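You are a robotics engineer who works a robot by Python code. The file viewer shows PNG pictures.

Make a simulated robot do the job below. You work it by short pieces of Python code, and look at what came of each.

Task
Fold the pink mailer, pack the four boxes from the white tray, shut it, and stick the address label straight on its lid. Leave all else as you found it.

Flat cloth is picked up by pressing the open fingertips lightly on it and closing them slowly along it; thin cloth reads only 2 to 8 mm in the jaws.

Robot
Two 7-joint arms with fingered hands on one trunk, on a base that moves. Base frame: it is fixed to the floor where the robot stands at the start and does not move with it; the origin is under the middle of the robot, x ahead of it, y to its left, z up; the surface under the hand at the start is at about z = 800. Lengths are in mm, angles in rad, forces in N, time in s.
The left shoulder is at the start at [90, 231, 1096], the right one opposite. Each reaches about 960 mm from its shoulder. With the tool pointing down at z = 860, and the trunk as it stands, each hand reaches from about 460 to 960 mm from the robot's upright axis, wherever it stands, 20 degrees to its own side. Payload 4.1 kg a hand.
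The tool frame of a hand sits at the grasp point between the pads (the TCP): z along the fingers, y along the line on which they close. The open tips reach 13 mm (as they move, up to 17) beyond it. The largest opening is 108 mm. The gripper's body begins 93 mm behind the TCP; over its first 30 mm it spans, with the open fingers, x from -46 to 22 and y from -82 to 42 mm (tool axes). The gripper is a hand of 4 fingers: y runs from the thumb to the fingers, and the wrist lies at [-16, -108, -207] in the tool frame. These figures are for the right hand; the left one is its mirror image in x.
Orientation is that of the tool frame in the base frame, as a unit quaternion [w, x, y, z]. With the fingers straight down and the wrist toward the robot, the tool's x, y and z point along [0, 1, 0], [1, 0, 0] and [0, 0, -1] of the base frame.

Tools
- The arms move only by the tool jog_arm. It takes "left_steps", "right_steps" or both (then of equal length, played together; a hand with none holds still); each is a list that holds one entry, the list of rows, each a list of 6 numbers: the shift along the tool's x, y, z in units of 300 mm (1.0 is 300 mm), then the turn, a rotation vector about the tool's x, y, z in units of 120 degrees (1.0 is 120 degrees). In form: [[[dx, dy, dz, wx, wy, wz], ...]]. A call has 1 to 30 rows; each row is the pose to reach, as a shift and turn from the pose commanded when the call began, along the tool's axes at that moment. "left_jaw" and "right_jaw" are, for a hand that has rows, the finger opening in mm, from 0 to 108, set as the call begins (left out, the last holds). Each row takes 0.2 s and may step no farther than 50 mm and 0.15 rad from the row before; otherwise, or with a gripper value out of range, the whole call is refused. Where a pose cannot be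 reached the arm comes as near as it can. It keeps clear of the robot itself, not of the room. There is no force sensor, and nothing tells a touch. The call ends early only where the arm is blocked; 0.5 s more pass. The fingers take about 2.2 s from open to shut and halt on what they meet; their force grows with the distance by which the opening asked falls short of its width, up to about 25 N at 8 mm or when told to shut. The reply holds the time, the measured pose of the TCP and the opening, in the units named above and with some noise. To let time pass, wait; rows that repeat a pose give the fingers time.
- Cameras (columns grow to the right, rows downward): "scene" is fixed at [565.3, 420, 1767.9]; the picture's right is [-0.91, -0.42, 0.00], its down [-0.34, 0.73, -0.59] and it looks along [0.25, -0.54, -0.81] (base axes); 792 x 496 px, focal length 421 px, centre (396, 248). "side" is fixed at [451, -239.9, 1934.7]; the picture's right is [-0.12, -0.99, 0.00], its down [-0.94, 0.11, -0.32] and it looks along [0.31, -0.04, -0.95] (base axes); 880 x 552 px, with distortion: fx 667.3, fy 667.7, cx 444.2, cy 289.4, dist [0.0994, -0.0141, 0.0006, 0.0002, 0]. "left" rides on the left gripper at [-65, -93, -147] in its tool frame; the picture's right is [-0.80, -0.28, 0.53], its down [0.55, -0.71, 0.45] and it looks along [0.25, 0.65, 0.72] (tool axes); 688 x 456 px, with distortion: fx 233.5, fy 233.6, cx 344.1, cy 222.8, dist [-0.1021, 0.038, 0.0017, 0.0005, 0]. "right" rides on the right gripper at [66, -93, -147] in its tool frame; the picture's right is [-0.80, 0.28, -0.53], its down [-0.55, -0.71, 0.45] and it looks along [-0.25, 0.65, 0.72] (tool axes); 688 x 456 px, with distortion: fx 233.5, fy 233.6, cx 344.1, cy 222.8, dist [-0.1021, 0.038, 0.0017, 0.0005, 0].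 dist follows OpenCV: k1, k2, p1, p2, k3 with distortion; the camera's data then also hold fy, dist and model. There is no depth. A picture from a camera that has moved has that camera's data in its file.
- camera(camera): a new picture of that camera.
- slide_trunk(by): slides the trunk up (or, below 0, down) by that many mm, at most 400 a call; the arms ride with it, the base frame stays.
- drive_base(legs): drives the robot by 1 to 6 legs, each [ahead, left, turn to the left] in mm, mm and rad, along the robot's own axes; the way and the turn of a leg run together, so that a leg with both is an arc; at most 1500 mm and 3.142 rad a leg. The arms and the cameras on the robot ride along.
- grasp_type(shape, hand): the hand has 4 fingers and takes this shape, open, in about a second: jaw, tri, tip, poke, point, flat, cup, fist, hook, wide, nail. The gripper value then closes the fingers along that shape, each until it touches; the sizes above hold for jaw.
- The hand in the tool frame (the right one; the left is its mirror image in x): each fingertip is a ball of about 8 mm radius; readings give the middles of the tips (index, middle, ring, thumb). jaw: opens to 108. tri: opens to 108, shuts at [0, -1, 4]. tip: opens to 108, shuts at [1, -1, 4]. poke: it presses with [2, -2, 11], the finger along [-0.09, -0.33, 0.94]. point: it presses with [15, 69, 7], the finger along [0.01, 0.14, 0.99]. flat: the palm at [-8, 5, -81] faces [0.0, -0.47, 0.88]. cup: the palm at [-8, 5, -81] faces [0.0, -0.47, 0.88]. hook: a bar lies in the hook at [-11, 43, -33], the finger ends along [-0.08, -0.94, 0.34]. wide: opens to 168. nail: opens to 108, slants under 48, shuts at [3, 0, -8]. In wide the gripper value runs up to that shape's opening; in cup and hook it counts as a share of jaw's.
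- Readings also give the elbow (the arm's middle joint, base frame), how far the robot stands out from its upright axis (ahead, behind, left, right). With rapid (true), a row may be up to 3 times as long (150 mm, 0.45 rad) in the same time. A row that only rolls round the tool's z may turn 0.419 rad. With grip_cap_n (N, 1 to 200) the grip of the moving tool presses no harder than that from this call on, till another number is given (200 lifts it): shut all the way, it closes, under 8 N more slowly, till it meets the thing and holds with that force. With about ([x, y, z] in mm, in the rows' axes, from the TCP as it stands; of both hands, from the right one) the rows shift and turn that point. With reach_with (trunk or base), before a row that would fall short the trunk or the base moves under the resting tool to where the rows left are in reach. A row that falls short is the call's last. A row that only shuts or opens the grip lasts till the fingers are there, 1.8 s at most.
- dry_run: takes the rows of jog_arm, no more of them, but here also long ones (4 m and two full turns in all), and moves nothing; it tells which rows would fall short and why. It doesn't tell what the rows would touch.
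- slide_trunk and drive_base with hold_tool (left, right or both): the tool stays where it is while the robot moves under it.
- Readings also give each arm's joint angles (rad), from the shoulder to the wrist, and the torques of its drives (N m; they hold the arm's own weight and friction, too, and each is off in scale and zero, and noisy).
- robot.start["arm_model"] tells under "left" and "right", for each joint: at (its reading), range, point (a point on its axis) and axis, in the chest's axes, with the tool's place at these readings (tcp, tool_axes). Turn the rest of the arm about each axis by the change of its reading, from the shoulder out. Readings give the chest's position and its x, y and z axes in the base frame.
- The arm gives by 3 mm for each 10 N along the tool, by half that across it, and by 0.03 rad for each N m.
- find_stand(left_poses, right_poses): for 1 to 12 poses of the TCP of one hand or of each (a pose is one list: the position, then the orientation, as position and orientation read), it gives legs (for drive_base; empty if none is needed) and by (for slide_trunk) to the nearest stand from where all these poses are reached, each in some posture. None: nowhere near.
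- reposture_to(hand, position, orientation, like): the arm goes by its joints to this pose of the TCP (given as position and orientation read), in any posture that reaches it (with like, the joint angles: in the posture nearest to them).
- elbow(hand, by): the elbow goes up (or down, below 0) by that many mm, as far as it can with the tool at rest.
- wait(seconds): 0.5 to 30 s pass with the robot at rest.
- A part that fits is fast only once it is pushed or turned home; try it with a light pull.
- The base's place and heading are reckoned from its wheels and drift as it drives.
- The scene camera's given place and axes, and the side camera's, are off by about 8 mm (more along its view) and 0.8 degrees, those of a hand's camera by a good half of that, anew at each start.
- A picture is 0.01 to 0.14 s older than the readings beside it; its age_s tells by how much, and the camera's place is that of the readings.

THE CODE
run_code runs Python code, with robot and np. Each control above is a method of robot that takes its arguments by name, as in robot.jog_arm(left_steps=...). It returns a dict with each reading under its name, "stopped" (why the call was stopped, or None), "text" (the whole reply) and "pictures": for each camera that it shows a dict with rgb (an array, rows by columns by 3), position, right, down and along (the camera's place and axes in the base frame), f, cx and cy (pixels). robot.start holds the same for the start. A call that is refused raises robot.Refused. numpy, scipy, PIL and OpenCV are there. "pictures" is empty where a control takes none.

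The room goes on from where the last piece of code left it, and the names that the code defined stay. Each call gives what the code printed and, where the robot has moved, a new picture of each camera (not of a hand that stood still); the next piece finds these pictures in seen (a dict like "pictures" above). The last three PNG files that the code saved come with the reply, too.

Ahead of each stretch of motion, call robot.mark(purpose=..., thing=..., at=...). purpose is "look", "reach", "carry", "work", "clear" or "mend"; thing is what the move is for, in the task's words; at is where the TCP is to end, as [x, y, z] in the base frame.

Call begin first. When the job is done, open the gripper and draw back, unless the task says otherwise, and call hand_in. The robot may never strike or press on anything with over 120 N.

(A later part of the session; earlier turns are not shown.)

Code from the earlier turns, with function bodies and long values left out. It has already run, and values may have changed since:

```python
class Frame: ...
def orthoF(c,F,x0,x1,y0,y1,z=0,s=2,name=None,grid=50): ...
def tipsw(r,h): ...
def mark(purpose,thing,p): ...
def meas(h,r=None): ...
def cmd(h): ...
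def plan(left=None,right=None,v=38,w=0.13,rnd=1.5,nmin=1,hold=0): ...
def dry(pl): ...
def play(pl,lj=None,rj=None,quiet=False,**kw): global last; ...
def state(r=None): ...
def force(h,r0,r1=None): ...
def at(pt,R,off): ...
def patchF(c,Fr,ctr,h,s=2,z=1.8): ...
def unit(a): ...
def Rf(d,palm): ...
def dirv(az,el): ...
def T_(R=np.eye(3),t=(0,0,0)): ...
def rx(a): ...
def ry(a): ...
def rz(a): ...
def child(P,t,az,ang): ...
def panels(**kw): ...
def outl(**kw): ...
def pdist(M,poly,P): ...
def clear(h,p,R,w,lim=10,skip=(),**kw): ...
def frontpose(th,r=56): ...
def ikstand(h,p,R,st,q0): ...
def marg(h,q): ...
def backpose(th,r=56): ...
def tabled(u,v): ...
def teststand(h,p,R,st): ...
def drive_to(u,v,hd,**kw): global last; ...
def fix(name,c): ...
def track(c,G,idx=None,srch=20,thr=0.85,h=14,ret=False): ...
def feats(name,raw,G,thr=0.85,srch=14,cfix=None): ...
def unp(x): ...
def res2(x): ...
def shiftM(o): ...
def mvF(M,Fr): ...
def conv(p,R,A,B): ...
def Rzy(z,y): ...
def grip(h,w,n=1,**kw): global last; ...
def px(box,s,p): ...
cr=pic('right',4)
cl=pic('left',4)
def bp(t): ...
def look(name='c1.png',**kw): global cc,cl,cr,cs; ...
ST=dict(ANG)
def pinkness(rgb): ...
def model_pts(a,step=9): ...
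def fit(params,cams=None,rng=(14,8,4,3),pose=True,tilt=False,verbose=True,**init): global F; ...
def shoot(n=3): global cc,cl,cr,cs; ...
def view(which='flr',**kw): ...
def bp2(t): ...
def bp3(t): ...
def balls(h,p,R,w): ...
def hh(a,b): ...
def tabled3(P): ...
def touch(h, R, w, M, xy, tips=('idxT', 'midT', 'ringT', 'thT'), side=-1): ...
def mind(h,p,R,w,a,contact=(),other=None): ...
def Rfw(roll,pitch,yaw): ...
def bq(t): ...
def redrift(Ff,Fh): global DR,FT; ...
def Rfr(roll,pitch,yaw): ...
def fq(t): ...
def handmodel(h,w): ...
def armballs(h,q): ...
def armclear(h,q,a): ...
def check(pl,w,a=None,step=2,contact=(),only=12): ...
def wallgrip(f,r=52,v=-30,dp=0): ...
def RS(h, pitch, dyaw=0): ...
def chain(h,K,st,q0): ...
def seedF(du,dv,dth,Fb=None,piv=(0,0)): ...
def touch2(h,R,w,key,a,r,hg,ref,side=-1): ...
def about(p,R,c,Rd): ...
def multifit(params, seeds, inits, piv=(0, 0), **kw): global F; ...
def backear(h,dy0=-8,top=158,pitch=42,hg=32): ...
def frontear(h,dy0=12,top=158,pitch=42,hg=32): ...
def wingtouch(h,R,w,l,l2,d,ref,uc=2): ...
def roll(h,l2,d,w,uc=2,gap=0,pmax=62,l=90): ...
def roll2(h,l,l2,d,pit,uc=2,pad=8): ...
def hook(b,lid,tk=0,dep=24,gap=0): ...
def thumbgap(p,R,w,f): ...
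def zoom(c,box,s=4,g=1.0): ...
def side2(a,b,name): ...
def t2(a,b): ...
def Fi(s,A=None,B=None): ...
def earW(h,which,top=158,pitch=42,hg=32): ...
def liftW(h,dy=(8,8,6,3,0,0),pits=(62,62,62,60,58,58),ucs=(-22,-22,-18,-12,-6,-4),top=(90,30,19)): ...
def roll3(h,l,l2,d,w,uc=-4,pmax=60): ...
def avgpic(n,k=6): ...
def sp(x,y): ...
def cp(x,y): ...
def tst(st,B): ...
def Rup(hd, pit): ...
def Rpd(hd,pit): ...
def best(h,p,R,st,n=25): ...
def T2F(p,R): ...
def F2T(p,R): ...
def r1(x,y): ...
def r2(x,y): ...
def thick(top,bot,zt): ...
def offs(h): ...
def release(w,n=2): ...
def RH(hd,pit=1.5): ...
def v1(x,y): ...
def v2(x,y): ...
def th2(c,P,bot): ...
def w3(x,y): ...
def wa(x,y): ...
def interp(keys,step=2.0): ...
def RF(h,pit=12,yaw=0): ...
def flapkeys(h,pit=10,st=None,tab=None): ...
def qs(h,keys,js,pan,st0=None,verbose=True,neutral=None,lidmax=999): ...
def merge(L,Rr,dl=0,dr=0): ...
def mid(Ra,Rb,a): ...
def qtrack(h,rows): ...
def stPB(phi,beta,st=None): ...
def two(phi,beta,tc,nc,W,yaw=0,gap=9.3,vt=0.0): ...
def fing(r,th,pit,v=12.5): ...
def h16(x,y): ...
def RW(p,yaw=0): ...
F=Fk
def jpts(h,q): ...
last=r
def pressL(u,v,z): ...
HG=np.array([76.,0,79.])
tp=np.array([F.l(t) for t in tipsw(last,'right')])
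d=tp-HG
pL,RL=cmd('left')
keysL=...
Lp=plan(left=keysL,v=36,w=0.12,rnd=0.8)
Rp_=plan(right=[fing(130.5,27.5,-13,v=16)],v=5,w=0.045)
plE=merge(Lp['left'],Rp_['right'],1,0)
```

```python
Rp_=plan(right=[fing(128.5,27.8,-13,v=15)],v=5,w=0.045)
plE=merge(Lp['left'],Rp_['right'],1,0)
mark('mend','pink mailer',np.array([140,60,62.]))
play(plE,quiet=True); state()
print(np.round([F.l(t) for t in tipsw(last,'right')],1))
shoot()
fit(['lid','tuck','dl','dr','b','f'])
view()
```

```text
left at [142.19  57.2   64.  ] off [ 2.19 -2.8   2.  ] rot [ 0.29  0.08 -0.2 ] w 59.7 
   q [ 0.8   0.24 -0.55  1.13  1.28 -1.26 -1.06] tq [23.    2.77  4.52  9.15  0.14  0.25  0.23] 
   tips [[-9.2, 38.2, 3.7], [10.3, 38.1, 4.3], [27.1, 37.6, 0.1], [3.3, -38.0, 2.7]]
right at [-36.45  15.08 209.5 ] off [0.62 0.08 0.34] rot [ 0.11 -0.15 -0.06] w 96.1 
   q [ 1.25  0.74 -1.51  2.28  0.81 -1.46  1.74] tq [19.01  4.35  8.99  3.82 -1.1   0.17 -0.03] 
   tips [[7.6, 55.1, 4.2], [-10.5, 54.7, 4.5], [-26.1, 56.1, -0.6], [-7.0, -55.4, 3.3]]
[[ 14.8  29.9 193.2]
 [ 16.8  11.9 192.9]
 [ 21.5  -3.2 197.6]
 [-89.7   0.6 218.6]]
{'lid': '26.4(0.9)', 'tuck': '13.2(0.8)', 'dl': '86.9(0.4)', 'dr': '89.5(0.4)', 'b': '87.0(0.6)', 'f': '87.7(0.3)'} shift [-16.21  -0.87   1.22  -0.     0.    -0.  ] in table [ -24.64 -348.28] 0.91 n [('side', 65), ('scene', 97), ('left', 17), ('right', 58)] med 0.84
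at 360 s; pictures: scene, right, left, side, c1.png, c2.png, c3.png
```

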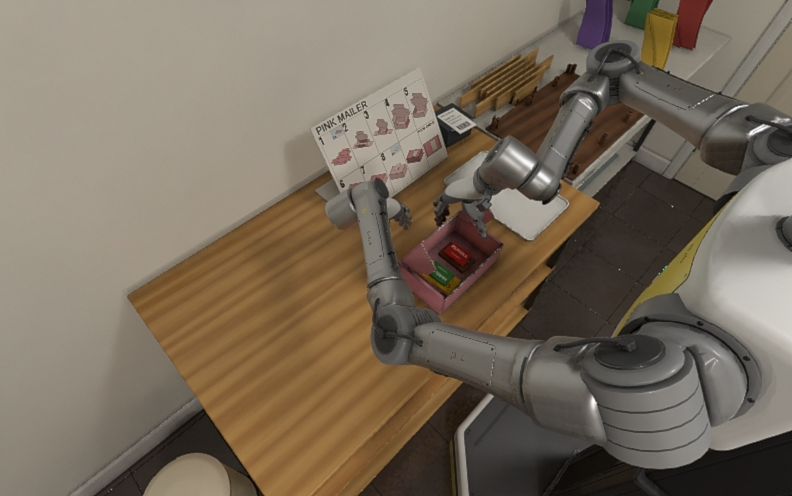

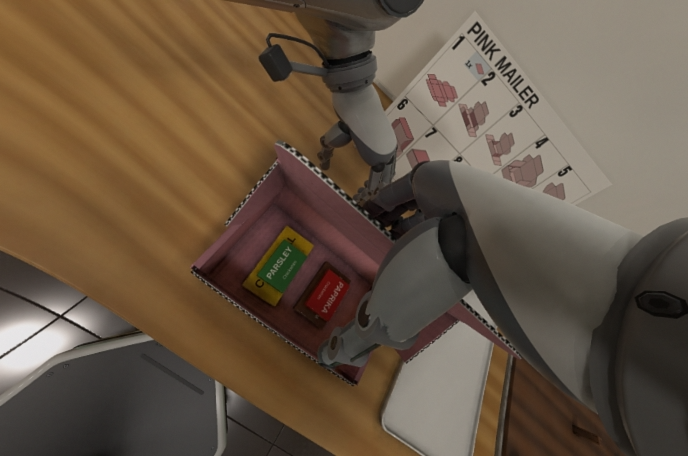

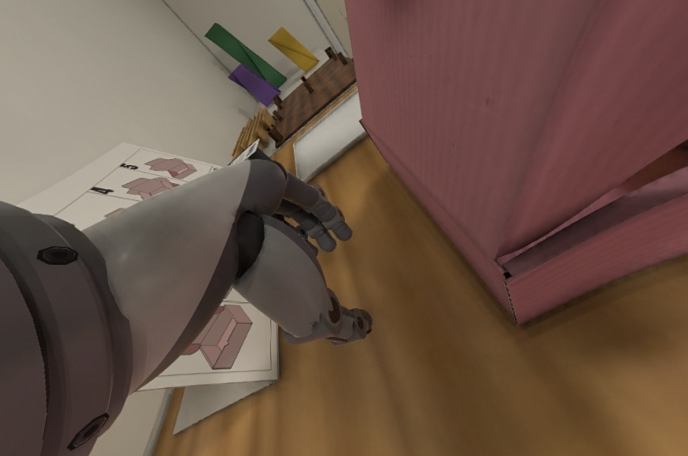

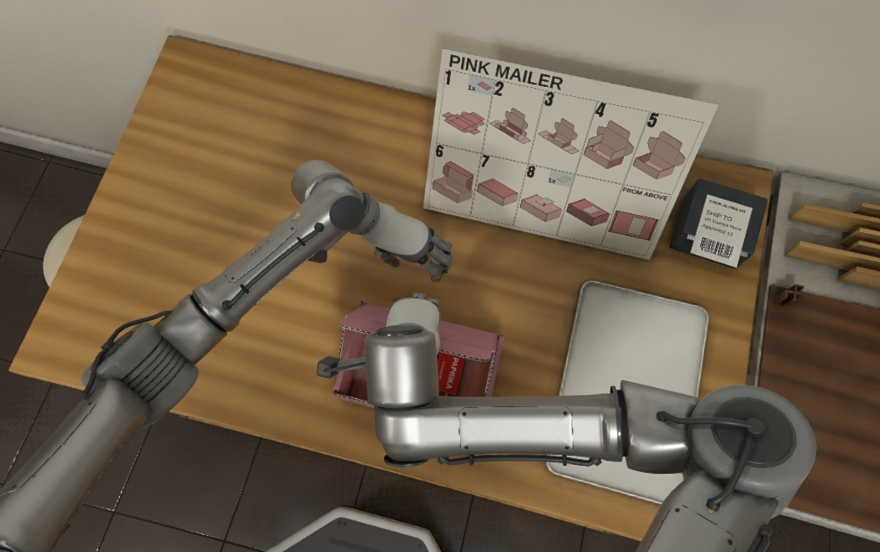

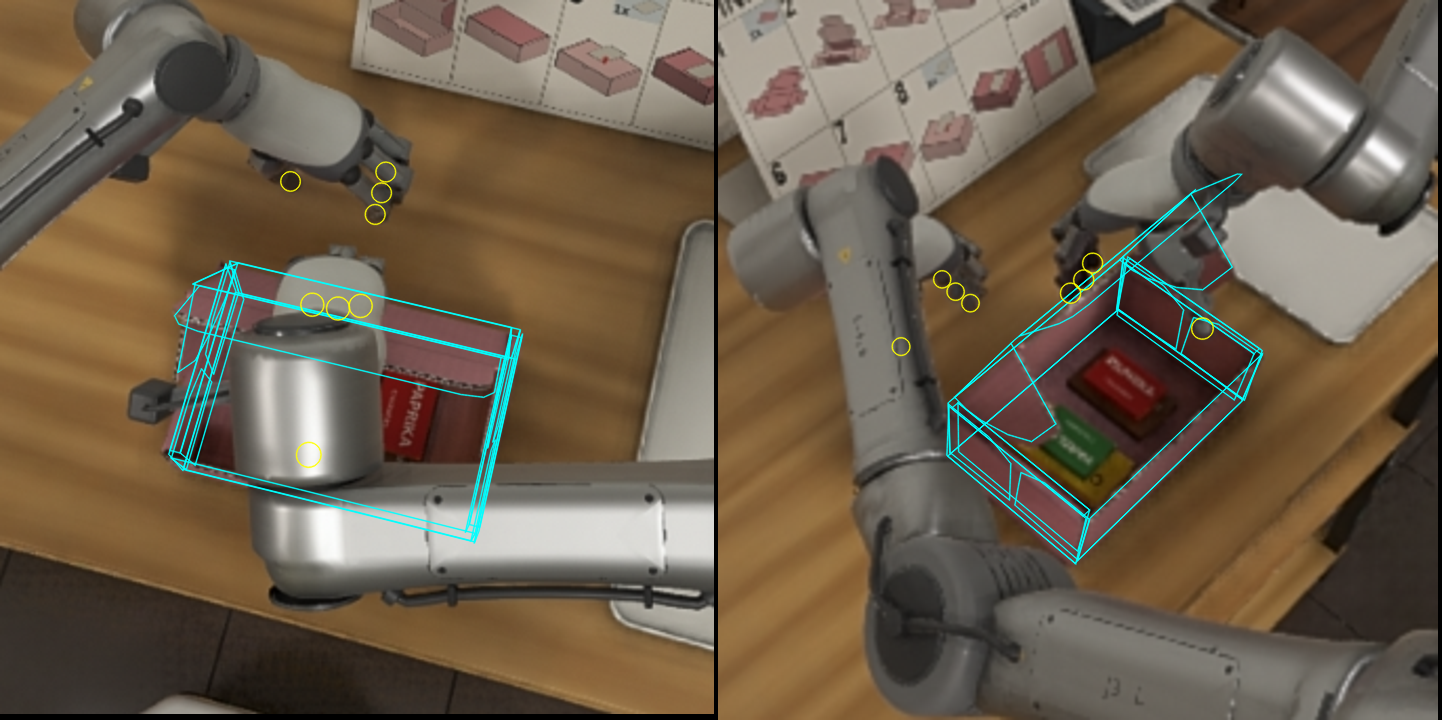

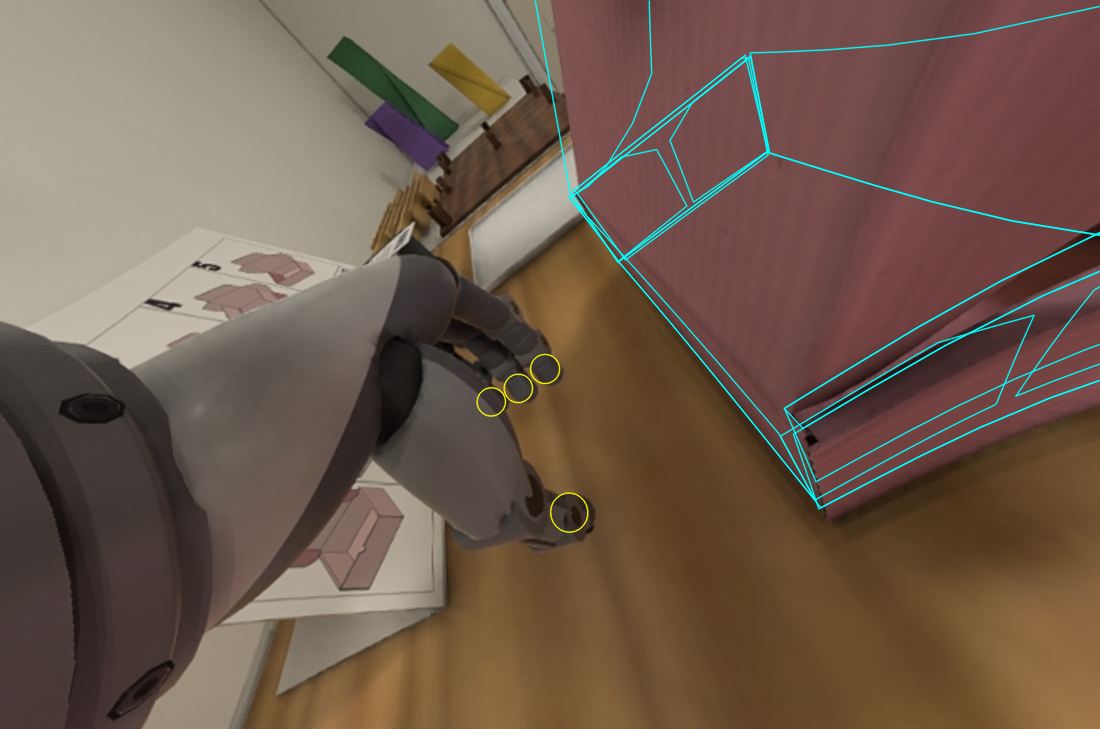

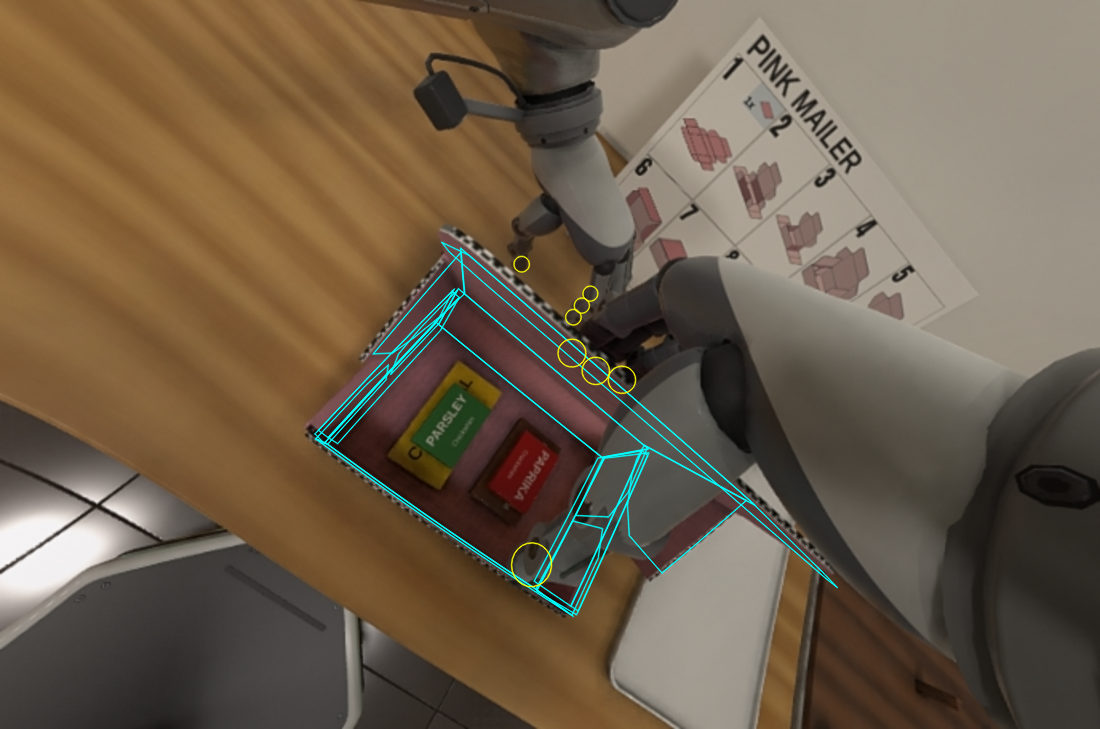

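```python
Fk=F; STk=dict(ST)
ST.update(tuck=1,dl=90,dr=89.5,lid=27,b=87,f=87.3)
multifit(['lid','tuck'],[(0,0,0),(-3,4,0),(0,5,1),(-4,6,1.5),(2,4,-1)],[dict(lid=27),dict(lid=23)])
print(ST)
F1=F; ST1=dict(ST)
fit(['lid','tuck','dl','dr'],tilt=True)
F=F1; ST.update(ST1)
view()
```

```text
{'lid': '30.1(0.2)', 'tuck': '-5.5(0.6)'} shift [ 1.99 -3.74 -0.06  0.    0.   -0.  ] in table [ -25.66 -348.04] 0.86 n [('side', 79), ('scene', 111), ('left', 17), ('right', 65)] med 0.75
{'f': 87.3, 'b': 87, 'fl': 90, 'fr': 90, 'bl': 90, 'br': 90, 'lid': np.float64(30.08642648100455), 'tuck': np.float64(-5.490715573794422), 'dl': 90, 'dr': 89.5, 'l': np.float64(90.54198862316314), 'r': 90.5, 'l2': np.float64(179.343394074007), 'r2': 179.5}
{'lid': '30.2(0.3)', 'tuck': '0.3(0.6)', 'dl': '88.0(0.4)', 'dr': '88.6(0.3)'} shift [-2.31 -0.62 -0.24 -0.54  1.69 -0.41] in table [ -27.96 -348.69] 0.62 n [('side', 78), ('scene', 95), ('left', 18), ('right', 74)] med 0.68
at 360 s; pictures: c1.png, c2.png, c3.png
```

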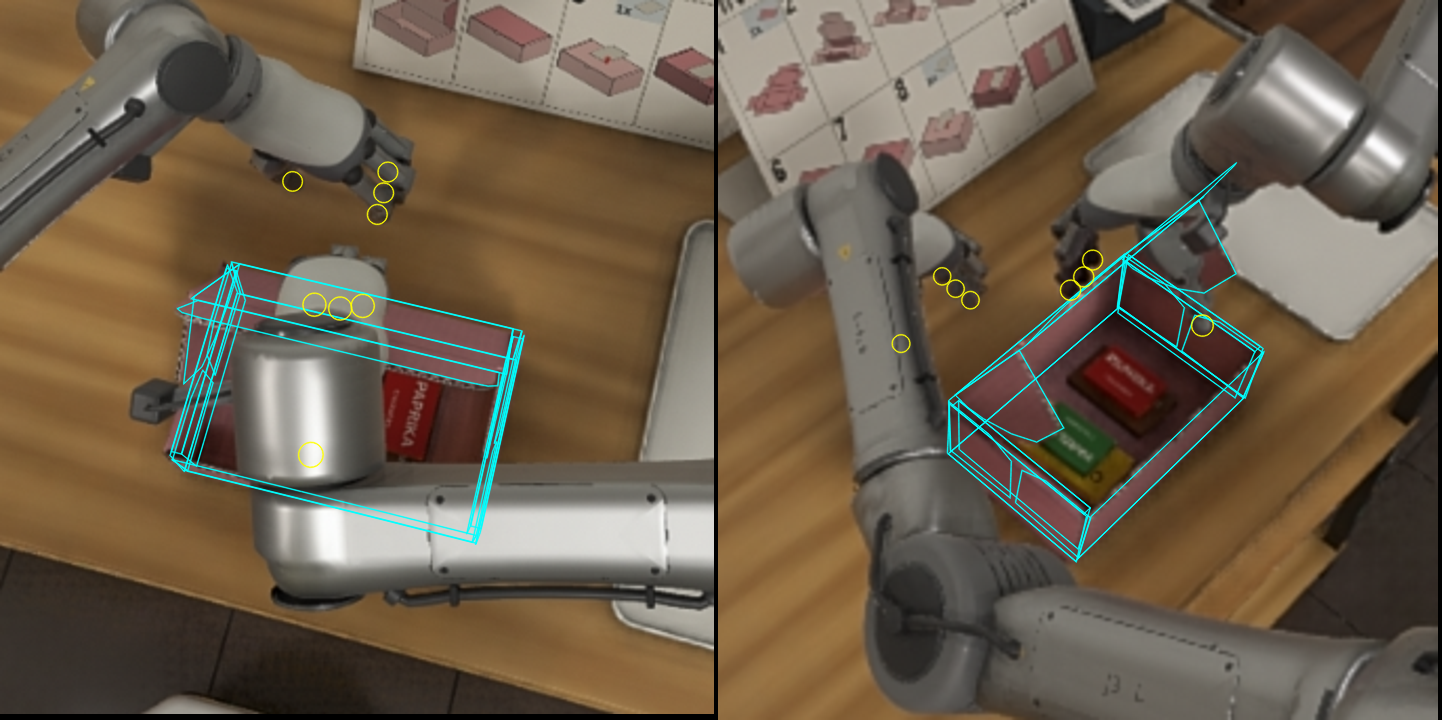

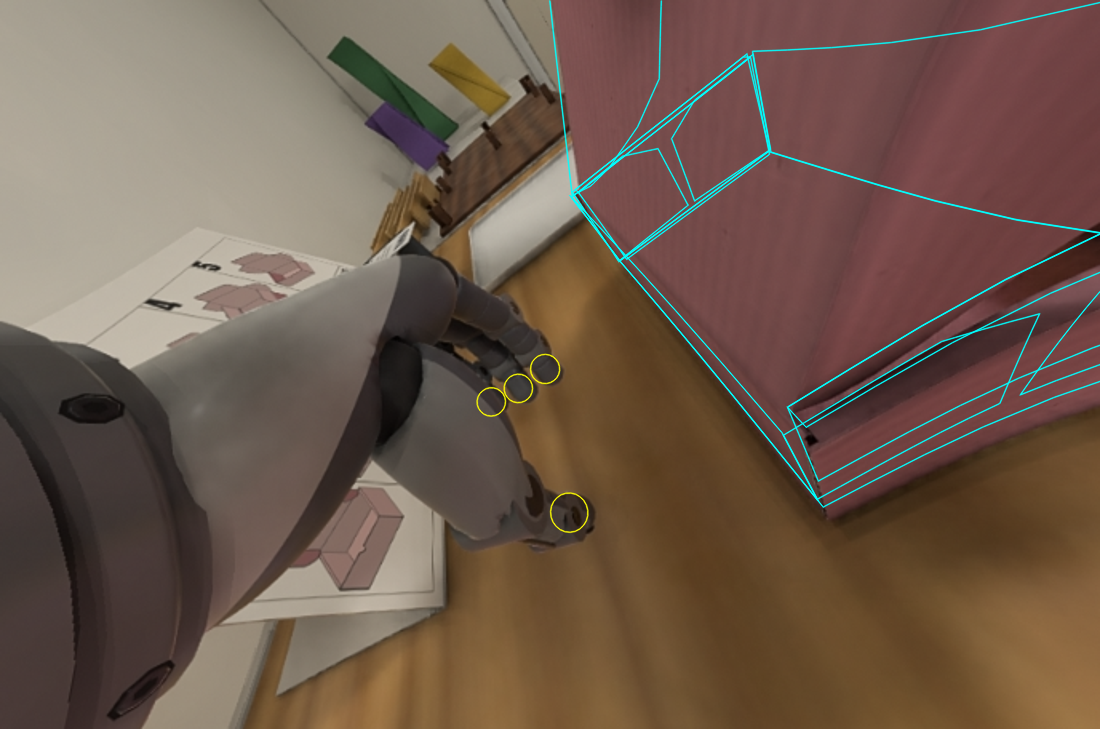

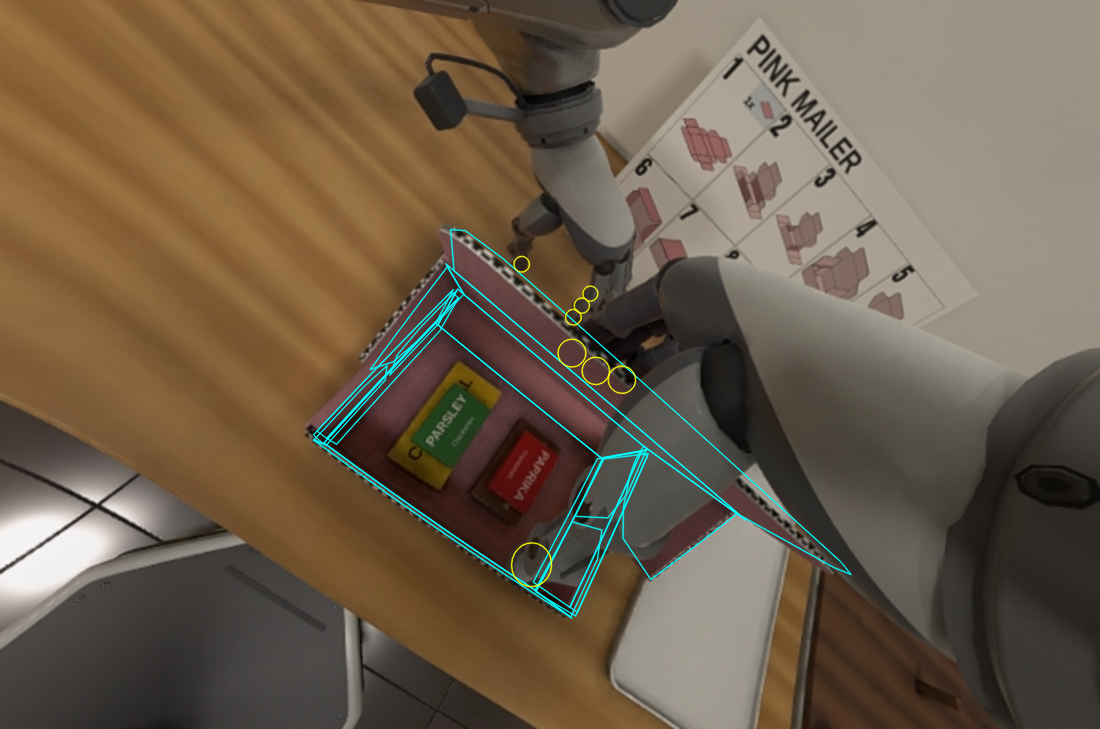

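```python
c8=avgpic('side',6); s8=avgpic('scene',6)
A=orthoF(c8,F,-110,110,-150,150,z=80,s=3,grid=20); B=orthoF(cr,F,-110,110,-150,150,z=80,s=3,grid=20); C=orthoF(cl,F,-110,110,-150,150,z=80,s=3,grid=20); D=orthoF(s8,F,-110,110,-150,150,z=80,s=3,grid=20)
side2(A,B,'z1.png'); side2(C,D,'z2.png')
```

```text
Traceback (most recent call last):
  File "code217", line 3, in <module>
    side2(A,B,'z1.png'); side2(C,D,'z2.png')
    ~~~~~^^^^^^^^^^^^^^
  File "code108", line 6, in side2
    im=Image.new('RGB',(a.width+b.width,max(a.height,b.height))); im.paste(a,(0,0)); im.paste(b,(a.width,0)); im.save(name)
                        ^^^^^^^
AttributeError: 'numpy.ndarray' object has no attribute 'width'
at 360 s; pictures: none, as the robot has not moved
```

```python
from PIL import Image
def o4(z=80,x0=-110,x1=110,y0=-150,y1=150,s=3,cams=None):
    cams=cams or [c8,cr,cl,s8]; ims=[]
    for c in cams:
        orthoF(c,F,x0,x1,y0,y1,z=z,s=s,grid=20,name='/tmp/_t.png'); ims.append(Image.open('/tmp/_t.png').convert('RGB').copy())
    import os; os.remove('/tmp/_t.png')
    side2(ims[0],ims[1],'z1.png')
    if len(ims)>3: side2(ims[2],ims[3],'z2.png')
o4()
```

```text
at 360 s; pictures: z1.png, z2.png
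```

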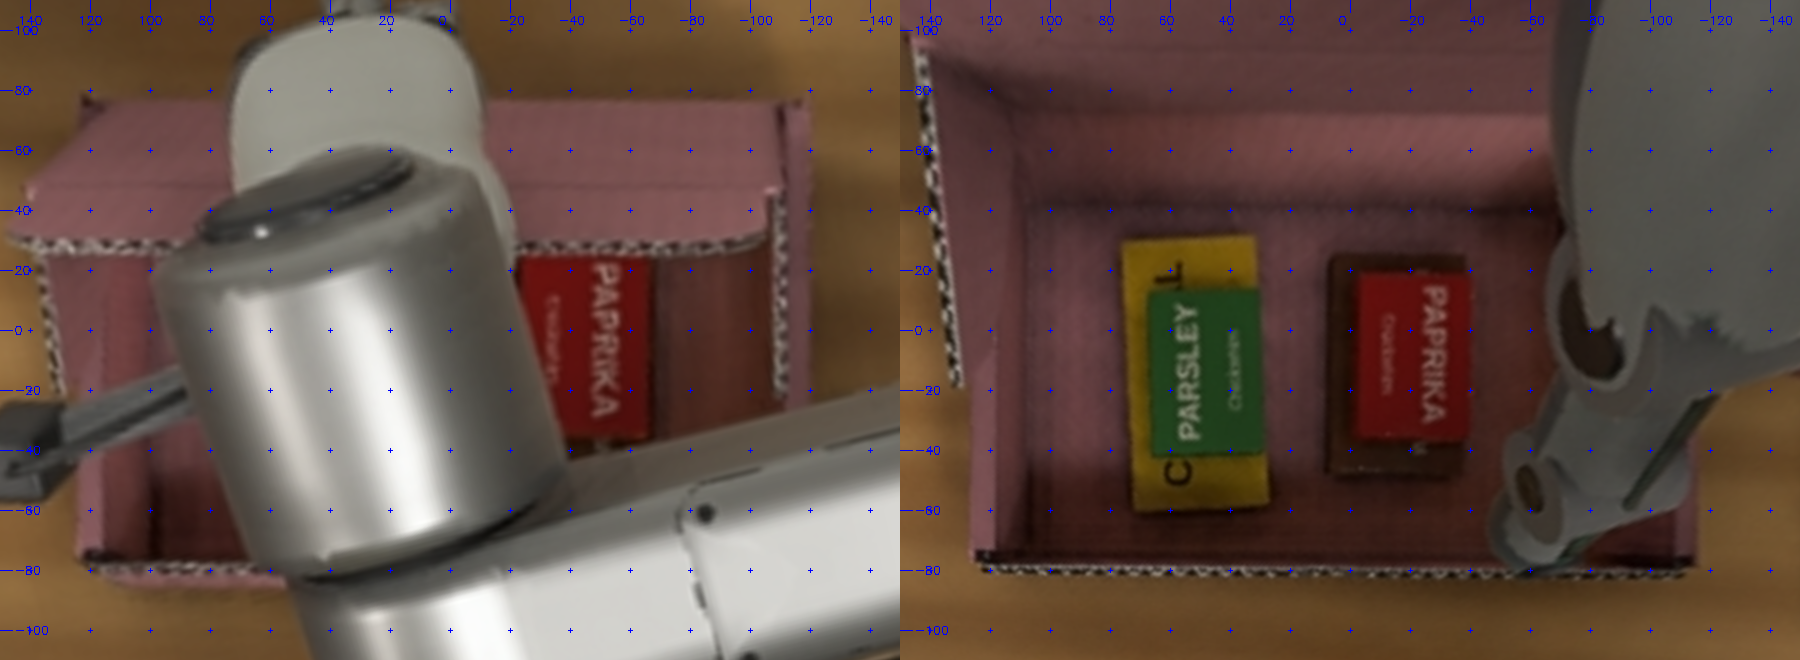

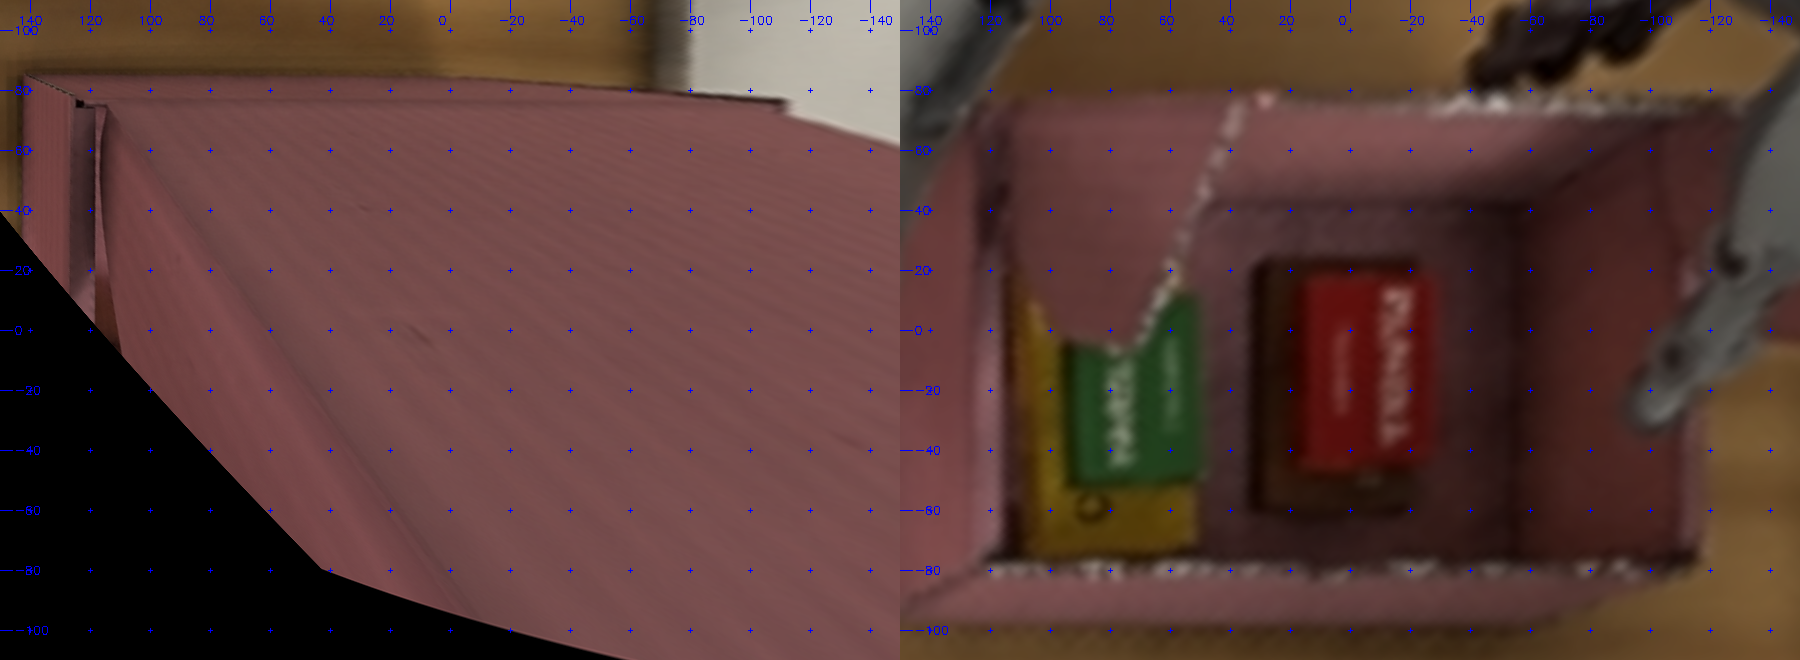

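```python
F=Frame(F.w([-0.7,5.5,0]),F.th-np.radians(0.2)); ST.update(lid=28,tuck=0,b=88.5,f=87.5,dl=90,dr=89.5)
fit(['lid','tuck'],pose=False)
tp=np.array([F.l(t) for t in tipsw(last,'right')]); HG=np.array([77.5,0,79.]); d=tp-HG
print(np.round(tp,1),np.hypot(d[:,0],d[:,2]), np.degrees(np.arctan2(-d[:,0],d[:,2])))
thT=np.array([3.3,-38,2.7])
for pit in (15,22,30):
  for dy in (-25,25,35):
    R=RS('left',pit,dy); p=np.array([63,119.5,90.])-R@thT
    print(pit,dy,np.round(p),np.round(R[:,1],2),clear('left',p,R,60,lim=7,lid=28.5),clear('left',p,R,60,lim=7,lid=50))
```

```text
{'lid': '26.9(0.2)', 'tuck': '0.9(0.5)'} shift [ 0.   -0.   -0.   -0.    0.    0.01] in table [ -26.44 -342.55] 0.66 n [('side', 68), ('scene', 85), ('left', 20), ('right', 79)] med 1.06
[[ 33.2  24.5 193.2]
 [ 35.    6.5 192.9]
 [ 39.3  -8.7 197.6]
 [-71.7  -3.1 218.6]] [122.46 121.62 124.57 204.34] [21.19 20.47 17.83 46.92]
15 -25 [ 45.  88. 102.] [-0.41 -0.88  0.26] [] []
15 25 [ 75.  85. 102.] [ 0.41 -0.88  0.26] [] []
15 35 [ 81.  88. 102.] [ 0.55 -0.79  0.26] [] []
22 -25 [ 46.  90. 107.] [-0.39 -0.84  0.37] [] []
22 25 [ 74.  87. 107.] [ 0.39 -0.84  0.37] [] []
22 35 [ 80.  90. 107.] [ 0.53 -0.76  0.37] [] []
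30 -25 [ 47.  92. 111.] [-0.37 -0.78  0.5 ] [] []
30 25 [ 73.  90. 111.] [ 0.37 -0.78  0.5 ] [] []
30 35 [ 78.  92. 111.] [ 0.5  -0.71  0.5 ] [] []
at 360 s; pictures: none, as the robot has not moved
```

```python
import types
def gl(fn):
    s=set(fn.__code__.co_names)
    for c in fn.__code__.co_consts:
        if isinstance(c,types.CodeType): s|=set(c.co_names)
    return {n:type(globals()[n]).__name__ for n in s if n in globals() and not isinstance(globals()[n],(types.FunctionType,types.ModuleType,type))}
for n,fn in list(globals().items()):
    if isinstance(fn,types.FunctionType) and fn.__globals__ is globals():
        g=gl(fn)
        if g: print(n,g)
```

```text
proj {'T': 'ndarray'}
avg {'robot': 'Robot'}
orthoF {'w': 'int'}
fk_chest {'T': 'ndarray', 'AM': 'dict'}
ik_chest {'T': 'ndarray', 'r_': 'dict', 'AM': 'dict'}
Rdown {'T': 'ndarray'}
test {'robot': 'Robot'}
patch {'F0': 'Frame'}
adj {'T': 'ndarray'}
shiftcam {'PIV': 'ndarray'}
unpack {'NAMES': 'list'}
resid {'P_init': 'ndarray', 'NAMES': 'list', 'OB': 'list', 'VIEWS': 'list'}
tipsw {'T': 'ndarray'}
show {'pi': 'int'}
fitframe {'OB': 'list', 'pi': 'int'}
fix {'OFF': 'ndarray', 'CAL': 'dict', 'DR': 'ndarray'}
chest {'T': 'ndarray'}
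ik {'last': 'dict', 'F': 'Frame', 'R': 'ndarray', 'T': 'ndarray', 'w': 'int'}
fk {'last': 'dict', 'F': 'Frame', 'R': 'ndarray', 'T': 'ndarray', 'l': 'int'}
mark {'F': 'Frame', 'w': 'int', 'robot': 'Robot'}
meas {'last': 'dict', 'F': 'Frame', 'R': 'ndarray', 'T': 'ndarray', 'l': 'int'}
sync {'last': 'dict', 'CMD': 'dict'}
cmd {'F': 'Frame', 'R': 'ndarray', 'T': 'ndarray', 'CMD': 'dict', 'l': 'int'}
dense {'T': 'ndarray'}
sample {'r_': 'dict'}
torows {'r_': 'dict', 'T': 'ndarray'}
dry {'robot': 'Robot'}
play {'last': 'dict', 'F': 'Frame', 'R': 'ndarray', 'CMD': 'dict', 'w': 'int', 'LOG': 'list', 'robot': 'Robot'}
state {'last': 'dict', 'T': 'ndarray'}
patch2 {'F': 'Frame'}
plane_view {'F': 'Frame', 'w': 'int'}
force {'last': 'dict', 'F': 'Frame', 'R': 'ndarray', 'T': 'ndarray'}
track {'FT': 'Frame', 'REF': 'dict', 'REF0': 'dict', 'TP': 'list', 'w': 'int', 'x': 'list', 'th': 'ndarray', 'FT0': 'Frame', 'o': 'tuple', 'l': 'int'}
Rf {'FD': 'ndarray', 'T': 'ndarray', 'FP': 'ndarray'}
panels {'ANG': 'dict', 'DUST': 'list', 'EAR': 'list'}
outl {'F': 'Frame', 'T': 'ndarray', 'w': 'int'}
handmodel {'FD': 'ndarray', 'r_': 'dict'}
clear {'FT': 'Frame', 'F': 'Frame', 'T': 'ndarray', 'w': 'int', 'l': 'int'}
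backpose {'T': 'ndarray'}
frontpose {'T': 'ndarray'}
ikstand {'T': 'ndarray'}
marg {'AM': 'dict'}
tabled {'VC': 'dict', 'UC': 'int'}
teststand {'last': 'dict', 'robot': 'Robot', 'T': 'ndarray'}
drive_to {'th': 'ndarray', 'last': 'dict', 'FT': 'Frame', 'r_': 'dict', 'w': 'int', 'robot': 'Robot', 'l': 'int'}
feats {'FT0': 'Frame', 'TP': 'list', 'REF': 'dict', 'w': 'int', 'REF0': 'dict'}
unp {'NAMES': 'list'}
res2 {'TPa': 'ndarray', 'DS': 'list', 'w': 'int', 'HV': 'list', 'NAMES': 'list'}
shiftM {'PIV': 'ndarray'}
mvF {'th': 'ndarray', 'o': 'tuple'}
conv {'R': 'ndarray', 'l': 'int', 'T': 'ndarray', 'w': 'int'}
check {'last': 'dict', 'ST': 'dict'}
grip {'last': 'dict', 'LOG': 'list', 'robot': 'Robot'}
look {'cc': 'dict', 'cs': 'dict', 'last': 'dict', 'cr': 'dict', 'F': 'Frame', 'cl': 'dict', 'r_': 'dict', 'w': 'int'}
fit {'cs': 'dict', 'cc': 'dict', 'FT': 'Frame', 'F': 'Frame', 'R': 'ndarray', 'T': 'ndarray', 'ST': 'dict', 'w': 'int', 'th': 'ndarray', 'cr': 'dict', 'cl': 'dict', 'r_': 'dict', 'o': 'tuple', 'l': 'int'}
shoot {'cc': 'dict', 'cs': 'dict', 'cr': 'dict', 'cl': 'dict'}
view {'cs': 'dict', 'cc': 'dict', 'last': 'dict', 'cr': 'dict', 'F': 'Frame', 'cl': 'dict', 'r_': 'dict', 'w': 'int', 'ST': 'dict'}
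bp2 {'T': 'ndarray'}
balls {'T': 'ndarray'}
tabled3 {'FT': 'Frame', 'F': 'Frame', 'w': 'int', 'l': 'int'}
bq {'ST': 'dict'}
redrift {'FT': 'Frame', 'o': 'tuple', 'R': 'ndarray', 'DR': 'ndarray'}
fq {'FW': 'list', 'ST': 'dict'}
armballs {'last': 'dict', 'F': 'Frame', 'R': 'ndarray', 'T': 'ndarray'}
f {'last': 'dict', 'F': 'Frame', 'R': 'ndarray', 'T': 'ndarray', 'w': 'int'}
wallgrip {'ST': 'dict'}
Fi {'th': 'ndarray', 'o': 'tuple', 'F1': 'Frame', 'Gc': 'Frame'}
seedF {'th': 'ndarray', 'F': 'Frame', 'R': 'ndarray', 'w': 'int'}
backear {'ST': 'dict'}
multifit {'F': 'Frame', 'ST': 'dict'}
frontear {'ST': 'dict'}
wingtouch {'ST': 'dict'}
hook {'ST': 'dict', 'Rh': 'ndarray'}
thumbgap {'ST': 'dict'}
t2 {'cr': 'dict', 'F': 'Frame', 'cl': 'dict', 'l': 'int'}
earW {'ST': 'dict'}
fn {'last': 'dict', 'F': 'Frame', 'R': 'ndarray', 'CMD': 'dict', 'w': 'int', 'LOG': 'list', 'robot': 'Robot'}
tst {'qR': 'ndarray'}
best {'AM': 'dict'}
T2F {'FT': 'Frame', 'F': 'Frame'}
F2T {'FT': 'Frame', 'F': 'Frame'}
thick {'Ar': 'dict'}
interp {'T': 'ndarray'}
qs {'KL': 'dict', 'pi': 'int', 'ST': 'dict', 'x': 'list', 'r_': 'dict'}
flapkeys {'ST': 'dict'}
qtrack {'last': 'dict'}
stPB {'ST': 'dict'}
two {'T': 'ndarray'}
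fing {'HG': 'ndarray', 'YW': 'int', 'W': 'int'}
jpts {'last': 'dict', 'FT': 'Frame', 'T': 'ndarray', 'robot': 'Robot', 'l': 'int'}
pressL {'tipT': 'ndarray', 'Rp': 'ndarray'}
o4 {'cr': 'dict', 'F': 'Frame', 'cl': 'dict', 'c8': 'dict', 's8': 'dict'}
at 360 s; pictures: none, as the robot has not moved
```

```python
def clr(h,p,R,w,lim=8,**kw): return clear(h,np.array(p,float),R,w,lim=lim,**dict(ST,**kw))
for pit in (15,22,30):
  for dy in (15,25,35):
    R=RS('left',pit,dy); p=np.array([63,119.5,91.])-R@thT
    print(pit,dy,np.round(p),clr('left',p,R,60,lid=27),clr('left',p,R,60,lid=50))
for u in (99,96):
    print(u,clr('left',[u,25,45.],RS('left',8),4,lid=57,tuck=10))
k=(120,30,-14)
for k in [(121,24,-13),(120,32,-15),(120,42,-17),(122,51.5,-19)]:
    p,R=fing(*k); print(k,np.round(p,1),clr('right',p,R,96,lim=10,lid=k[1]+4.2+1.5,tuck=1))
```

```text
15 15 [ 69.  84. 103.] ['thT-bl 5o', 'idxT-lid -3o', 'thT-dl 1o', 'thT-l 2o', 'thT-ls 2o', 'thT-li 5i'] ['thT-bl 5o', 'thT-lid 1i', 'thT-dl 1o', 'thT-l 2o', 'thT-ls 2o', 'thT-li 5i']
15 25 [ 75.  85. 103.] ['thT-bl 5o', 'thT-lid 4i', 'thT-dl 1o', 'thT-l 2o', 'thT-ls 2o', 'thT-li 5i'] ['thT-bl 5o', 'thT-lid 1i', 'thT-dl 1o', 'thT-l 2o', 'thT-ls 2o', 'thT-li 5i']
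15 35 [ 81.  88. 103.] ['thT-bl 5o', 'thT-lid 4i', 'thT-dl 1o', 'thT-l 2o', 'thT-ls 2o', 'thT-li 5i'] ['thT-bl 5o', 'thT-lid 1i', 'thT-dl 1o', 'thT-l 2o', 'thT-ls 2o', 'thT-li 5i']
22 15 [ 69.  86. 108.] ['thT-bl 5o', 'idxT-lid 0o', 'thT-dl 1o', 'thT-l 2o', 'thT-ls 2o', 'thT-li 5i'] ['thT-bl 5o', 'thT-lid 1i', 'thT-dl 1o', 'thT-l 2o', 'thT-ls 2o', 'thT-li 5i']
22 25 [ 74.  87. 108.] ['thT-bl 5o', 'thT-lid 3i', 'thT-dl 1o', 'thT-l 2o', 'thT-ls 2o', 'thT-li 5i'] ['thT-bl 5o', 'thT-lid 1i', 'thT-dl 1o', 'thT-l 2o', 'thT-ls 2o', 'thT-li 5i']
22 35 [ 80.  90. 108.] ['thT-bl 5o', 'thT-lid 4i', 'thT-dl 1o', 'thT-l 2o', 'thT-ls 2o', 'thT-li 5i'] ['thT-bl 5o', 'thT-lid 1i', 'thT-dl 1o', 'thT-l 2o', 'thT-ls 2o', 'thT-li 5i']
30 15 [ 68.  88. 112.] ['thT-bl 5o', 'thT-lid 3i', 'thT-dl 0o', 'thT-l 2o', 'thT-ls 2o', 'thT-li 5i'] ['thT-bl 5o', 'thT-lid 1i', 'thT-dl 0o', 'thT-l 2o', 'thT-ls 2o', 'thT-li 5i']
30 25 [ 73.  90. 112.] ['thT-bl 5o', 'thT-lid 3i', 'thT-dl 1o', 'thT-l 2o', 'thT-ls 2o', 'thT-li 5i'] ['thT-bl 5o', 'thT-lid 1i', 'thT-dl 1o', 'thT-l 2o', 'thT-ls 2o', 'thT-li 5i']
30 35 [ 78.  92. 112.] ['thT-bl 5o', 'thT-lid 4i', 'thT-dl 1o', 'thT-l 2o', 'thT-ls 2o', 'thT-li 5i'] ['thT-bl 5o', 'thT-lid 1i', 'thT-dl 1o', 'thT-l 2o', 'thT-ls 2o', 'thT-li 5i']
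99 ['idx2-b 1o', 'idx2-lid 1o']
96 ['idx2-b -2o', 'idx2-lid -1o']
(121, 24, -13) [-24.9  12.5 206. ] ['idxT-lid -2o', 'th1-tuck 7i']
(120, 32, -15) [-38.6  12.5 199.1] ['idxT-lid -2o', 'th1-tuck 3i']
(120, 42, -17) [-54.7  12.5 188.4] ['idxT-lid -1o', 'th2-tuck -1i']
(122, 51.5, -19) [-69.1  12.5 177. ] ['idxT-lid -1o', 'th3-tuck -1o']
at 360 s; pictures: none, as the robot has not moved
```

```python
Rt=RS('left',20,28)
def thumbL(u,v,z): return np.array([u,v,z])-Rt@thT
pL,RL=cmd('left'); print(np.round(pL))
keysL=[(np.array([120,78,108.]),mid(RL,Rt,0.65)),(thumbL(63,121,101),Rt)]
plF=plan(left=keysL,v=30,w=0.12)
check(plF,{'left':60,'right':96},only=14,step=1)
qtrack('left',plF['left'])
rr=robot.dry_run if False else None
mark('reach','pink mailer',thumbL(63,119,87))
play(plF,quiet=True); state()
print(np.round([F.l(t) for t in tipsw(last,'left')],1))
shoot(); view()
```

```text
[159.  52.  62.]
l 4 [105.  82. 111.] (12.4, 'thT-lid') 
l 5 [ 84.  87. 115.] (-1.0, 'thT-lid') 
l 6 [ 76.  89. 117.] (-0.3, 'thT-dl') 
left 0 [ 0.84  0.37 -0.78  1.19  1.47 -1.08 -0.98] 0.69
left 3 [ 0.67  0.57 -0.81  1.63  1.27 -0.84 -0.52] 0.97
left 6 [ 0.49  0.65 -0.82  1.9   0.9  -0.7  -0.11] 0.71
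left at [ 74.61  87.91 118.1 ] off [-1.8  -0.83  1.57] rot [0.34 0.17 0.  ] w 59.7 
   q [ 0.32  0.35 -0.45  1.9   0.87 -1.07 -0.41] tq [14.56  2.48  4.27  9.93 -0.36  0.81  0.28] 
   tips [[-9.2, 38.2, 3.7], [10.3, 38.1, 4.3], [27.1, 37.6, 0.1], [3.3, -38.0, 2.7]]
right at [-17.87  10.68 209.4 ] off [1.   0.21 0.24] rot [0.08 0.01 0.01] w 97.5 
   q [ 1.25  0.74 -1.51  2.27  0.81 -1.46  1.74] tq [19.08  4.11  8.82  3.83 -1.22  0.09 -0.01] 
   tips [[8.9, 56.5, 5.1], [-10.5, 54.7, 4.5], [-26.1, 56.1, -0.6], [-7.0, -55.4, 3.3]]
[[ 84.   50.7 127.4]
 [101.2  59.8 126.8]
 [115.2  69.3 130.6]
 [ 61.1 120.3 102.8]]
at 361 s; pictures: scene, left, side, c1.png, c2.png, c3.png
```

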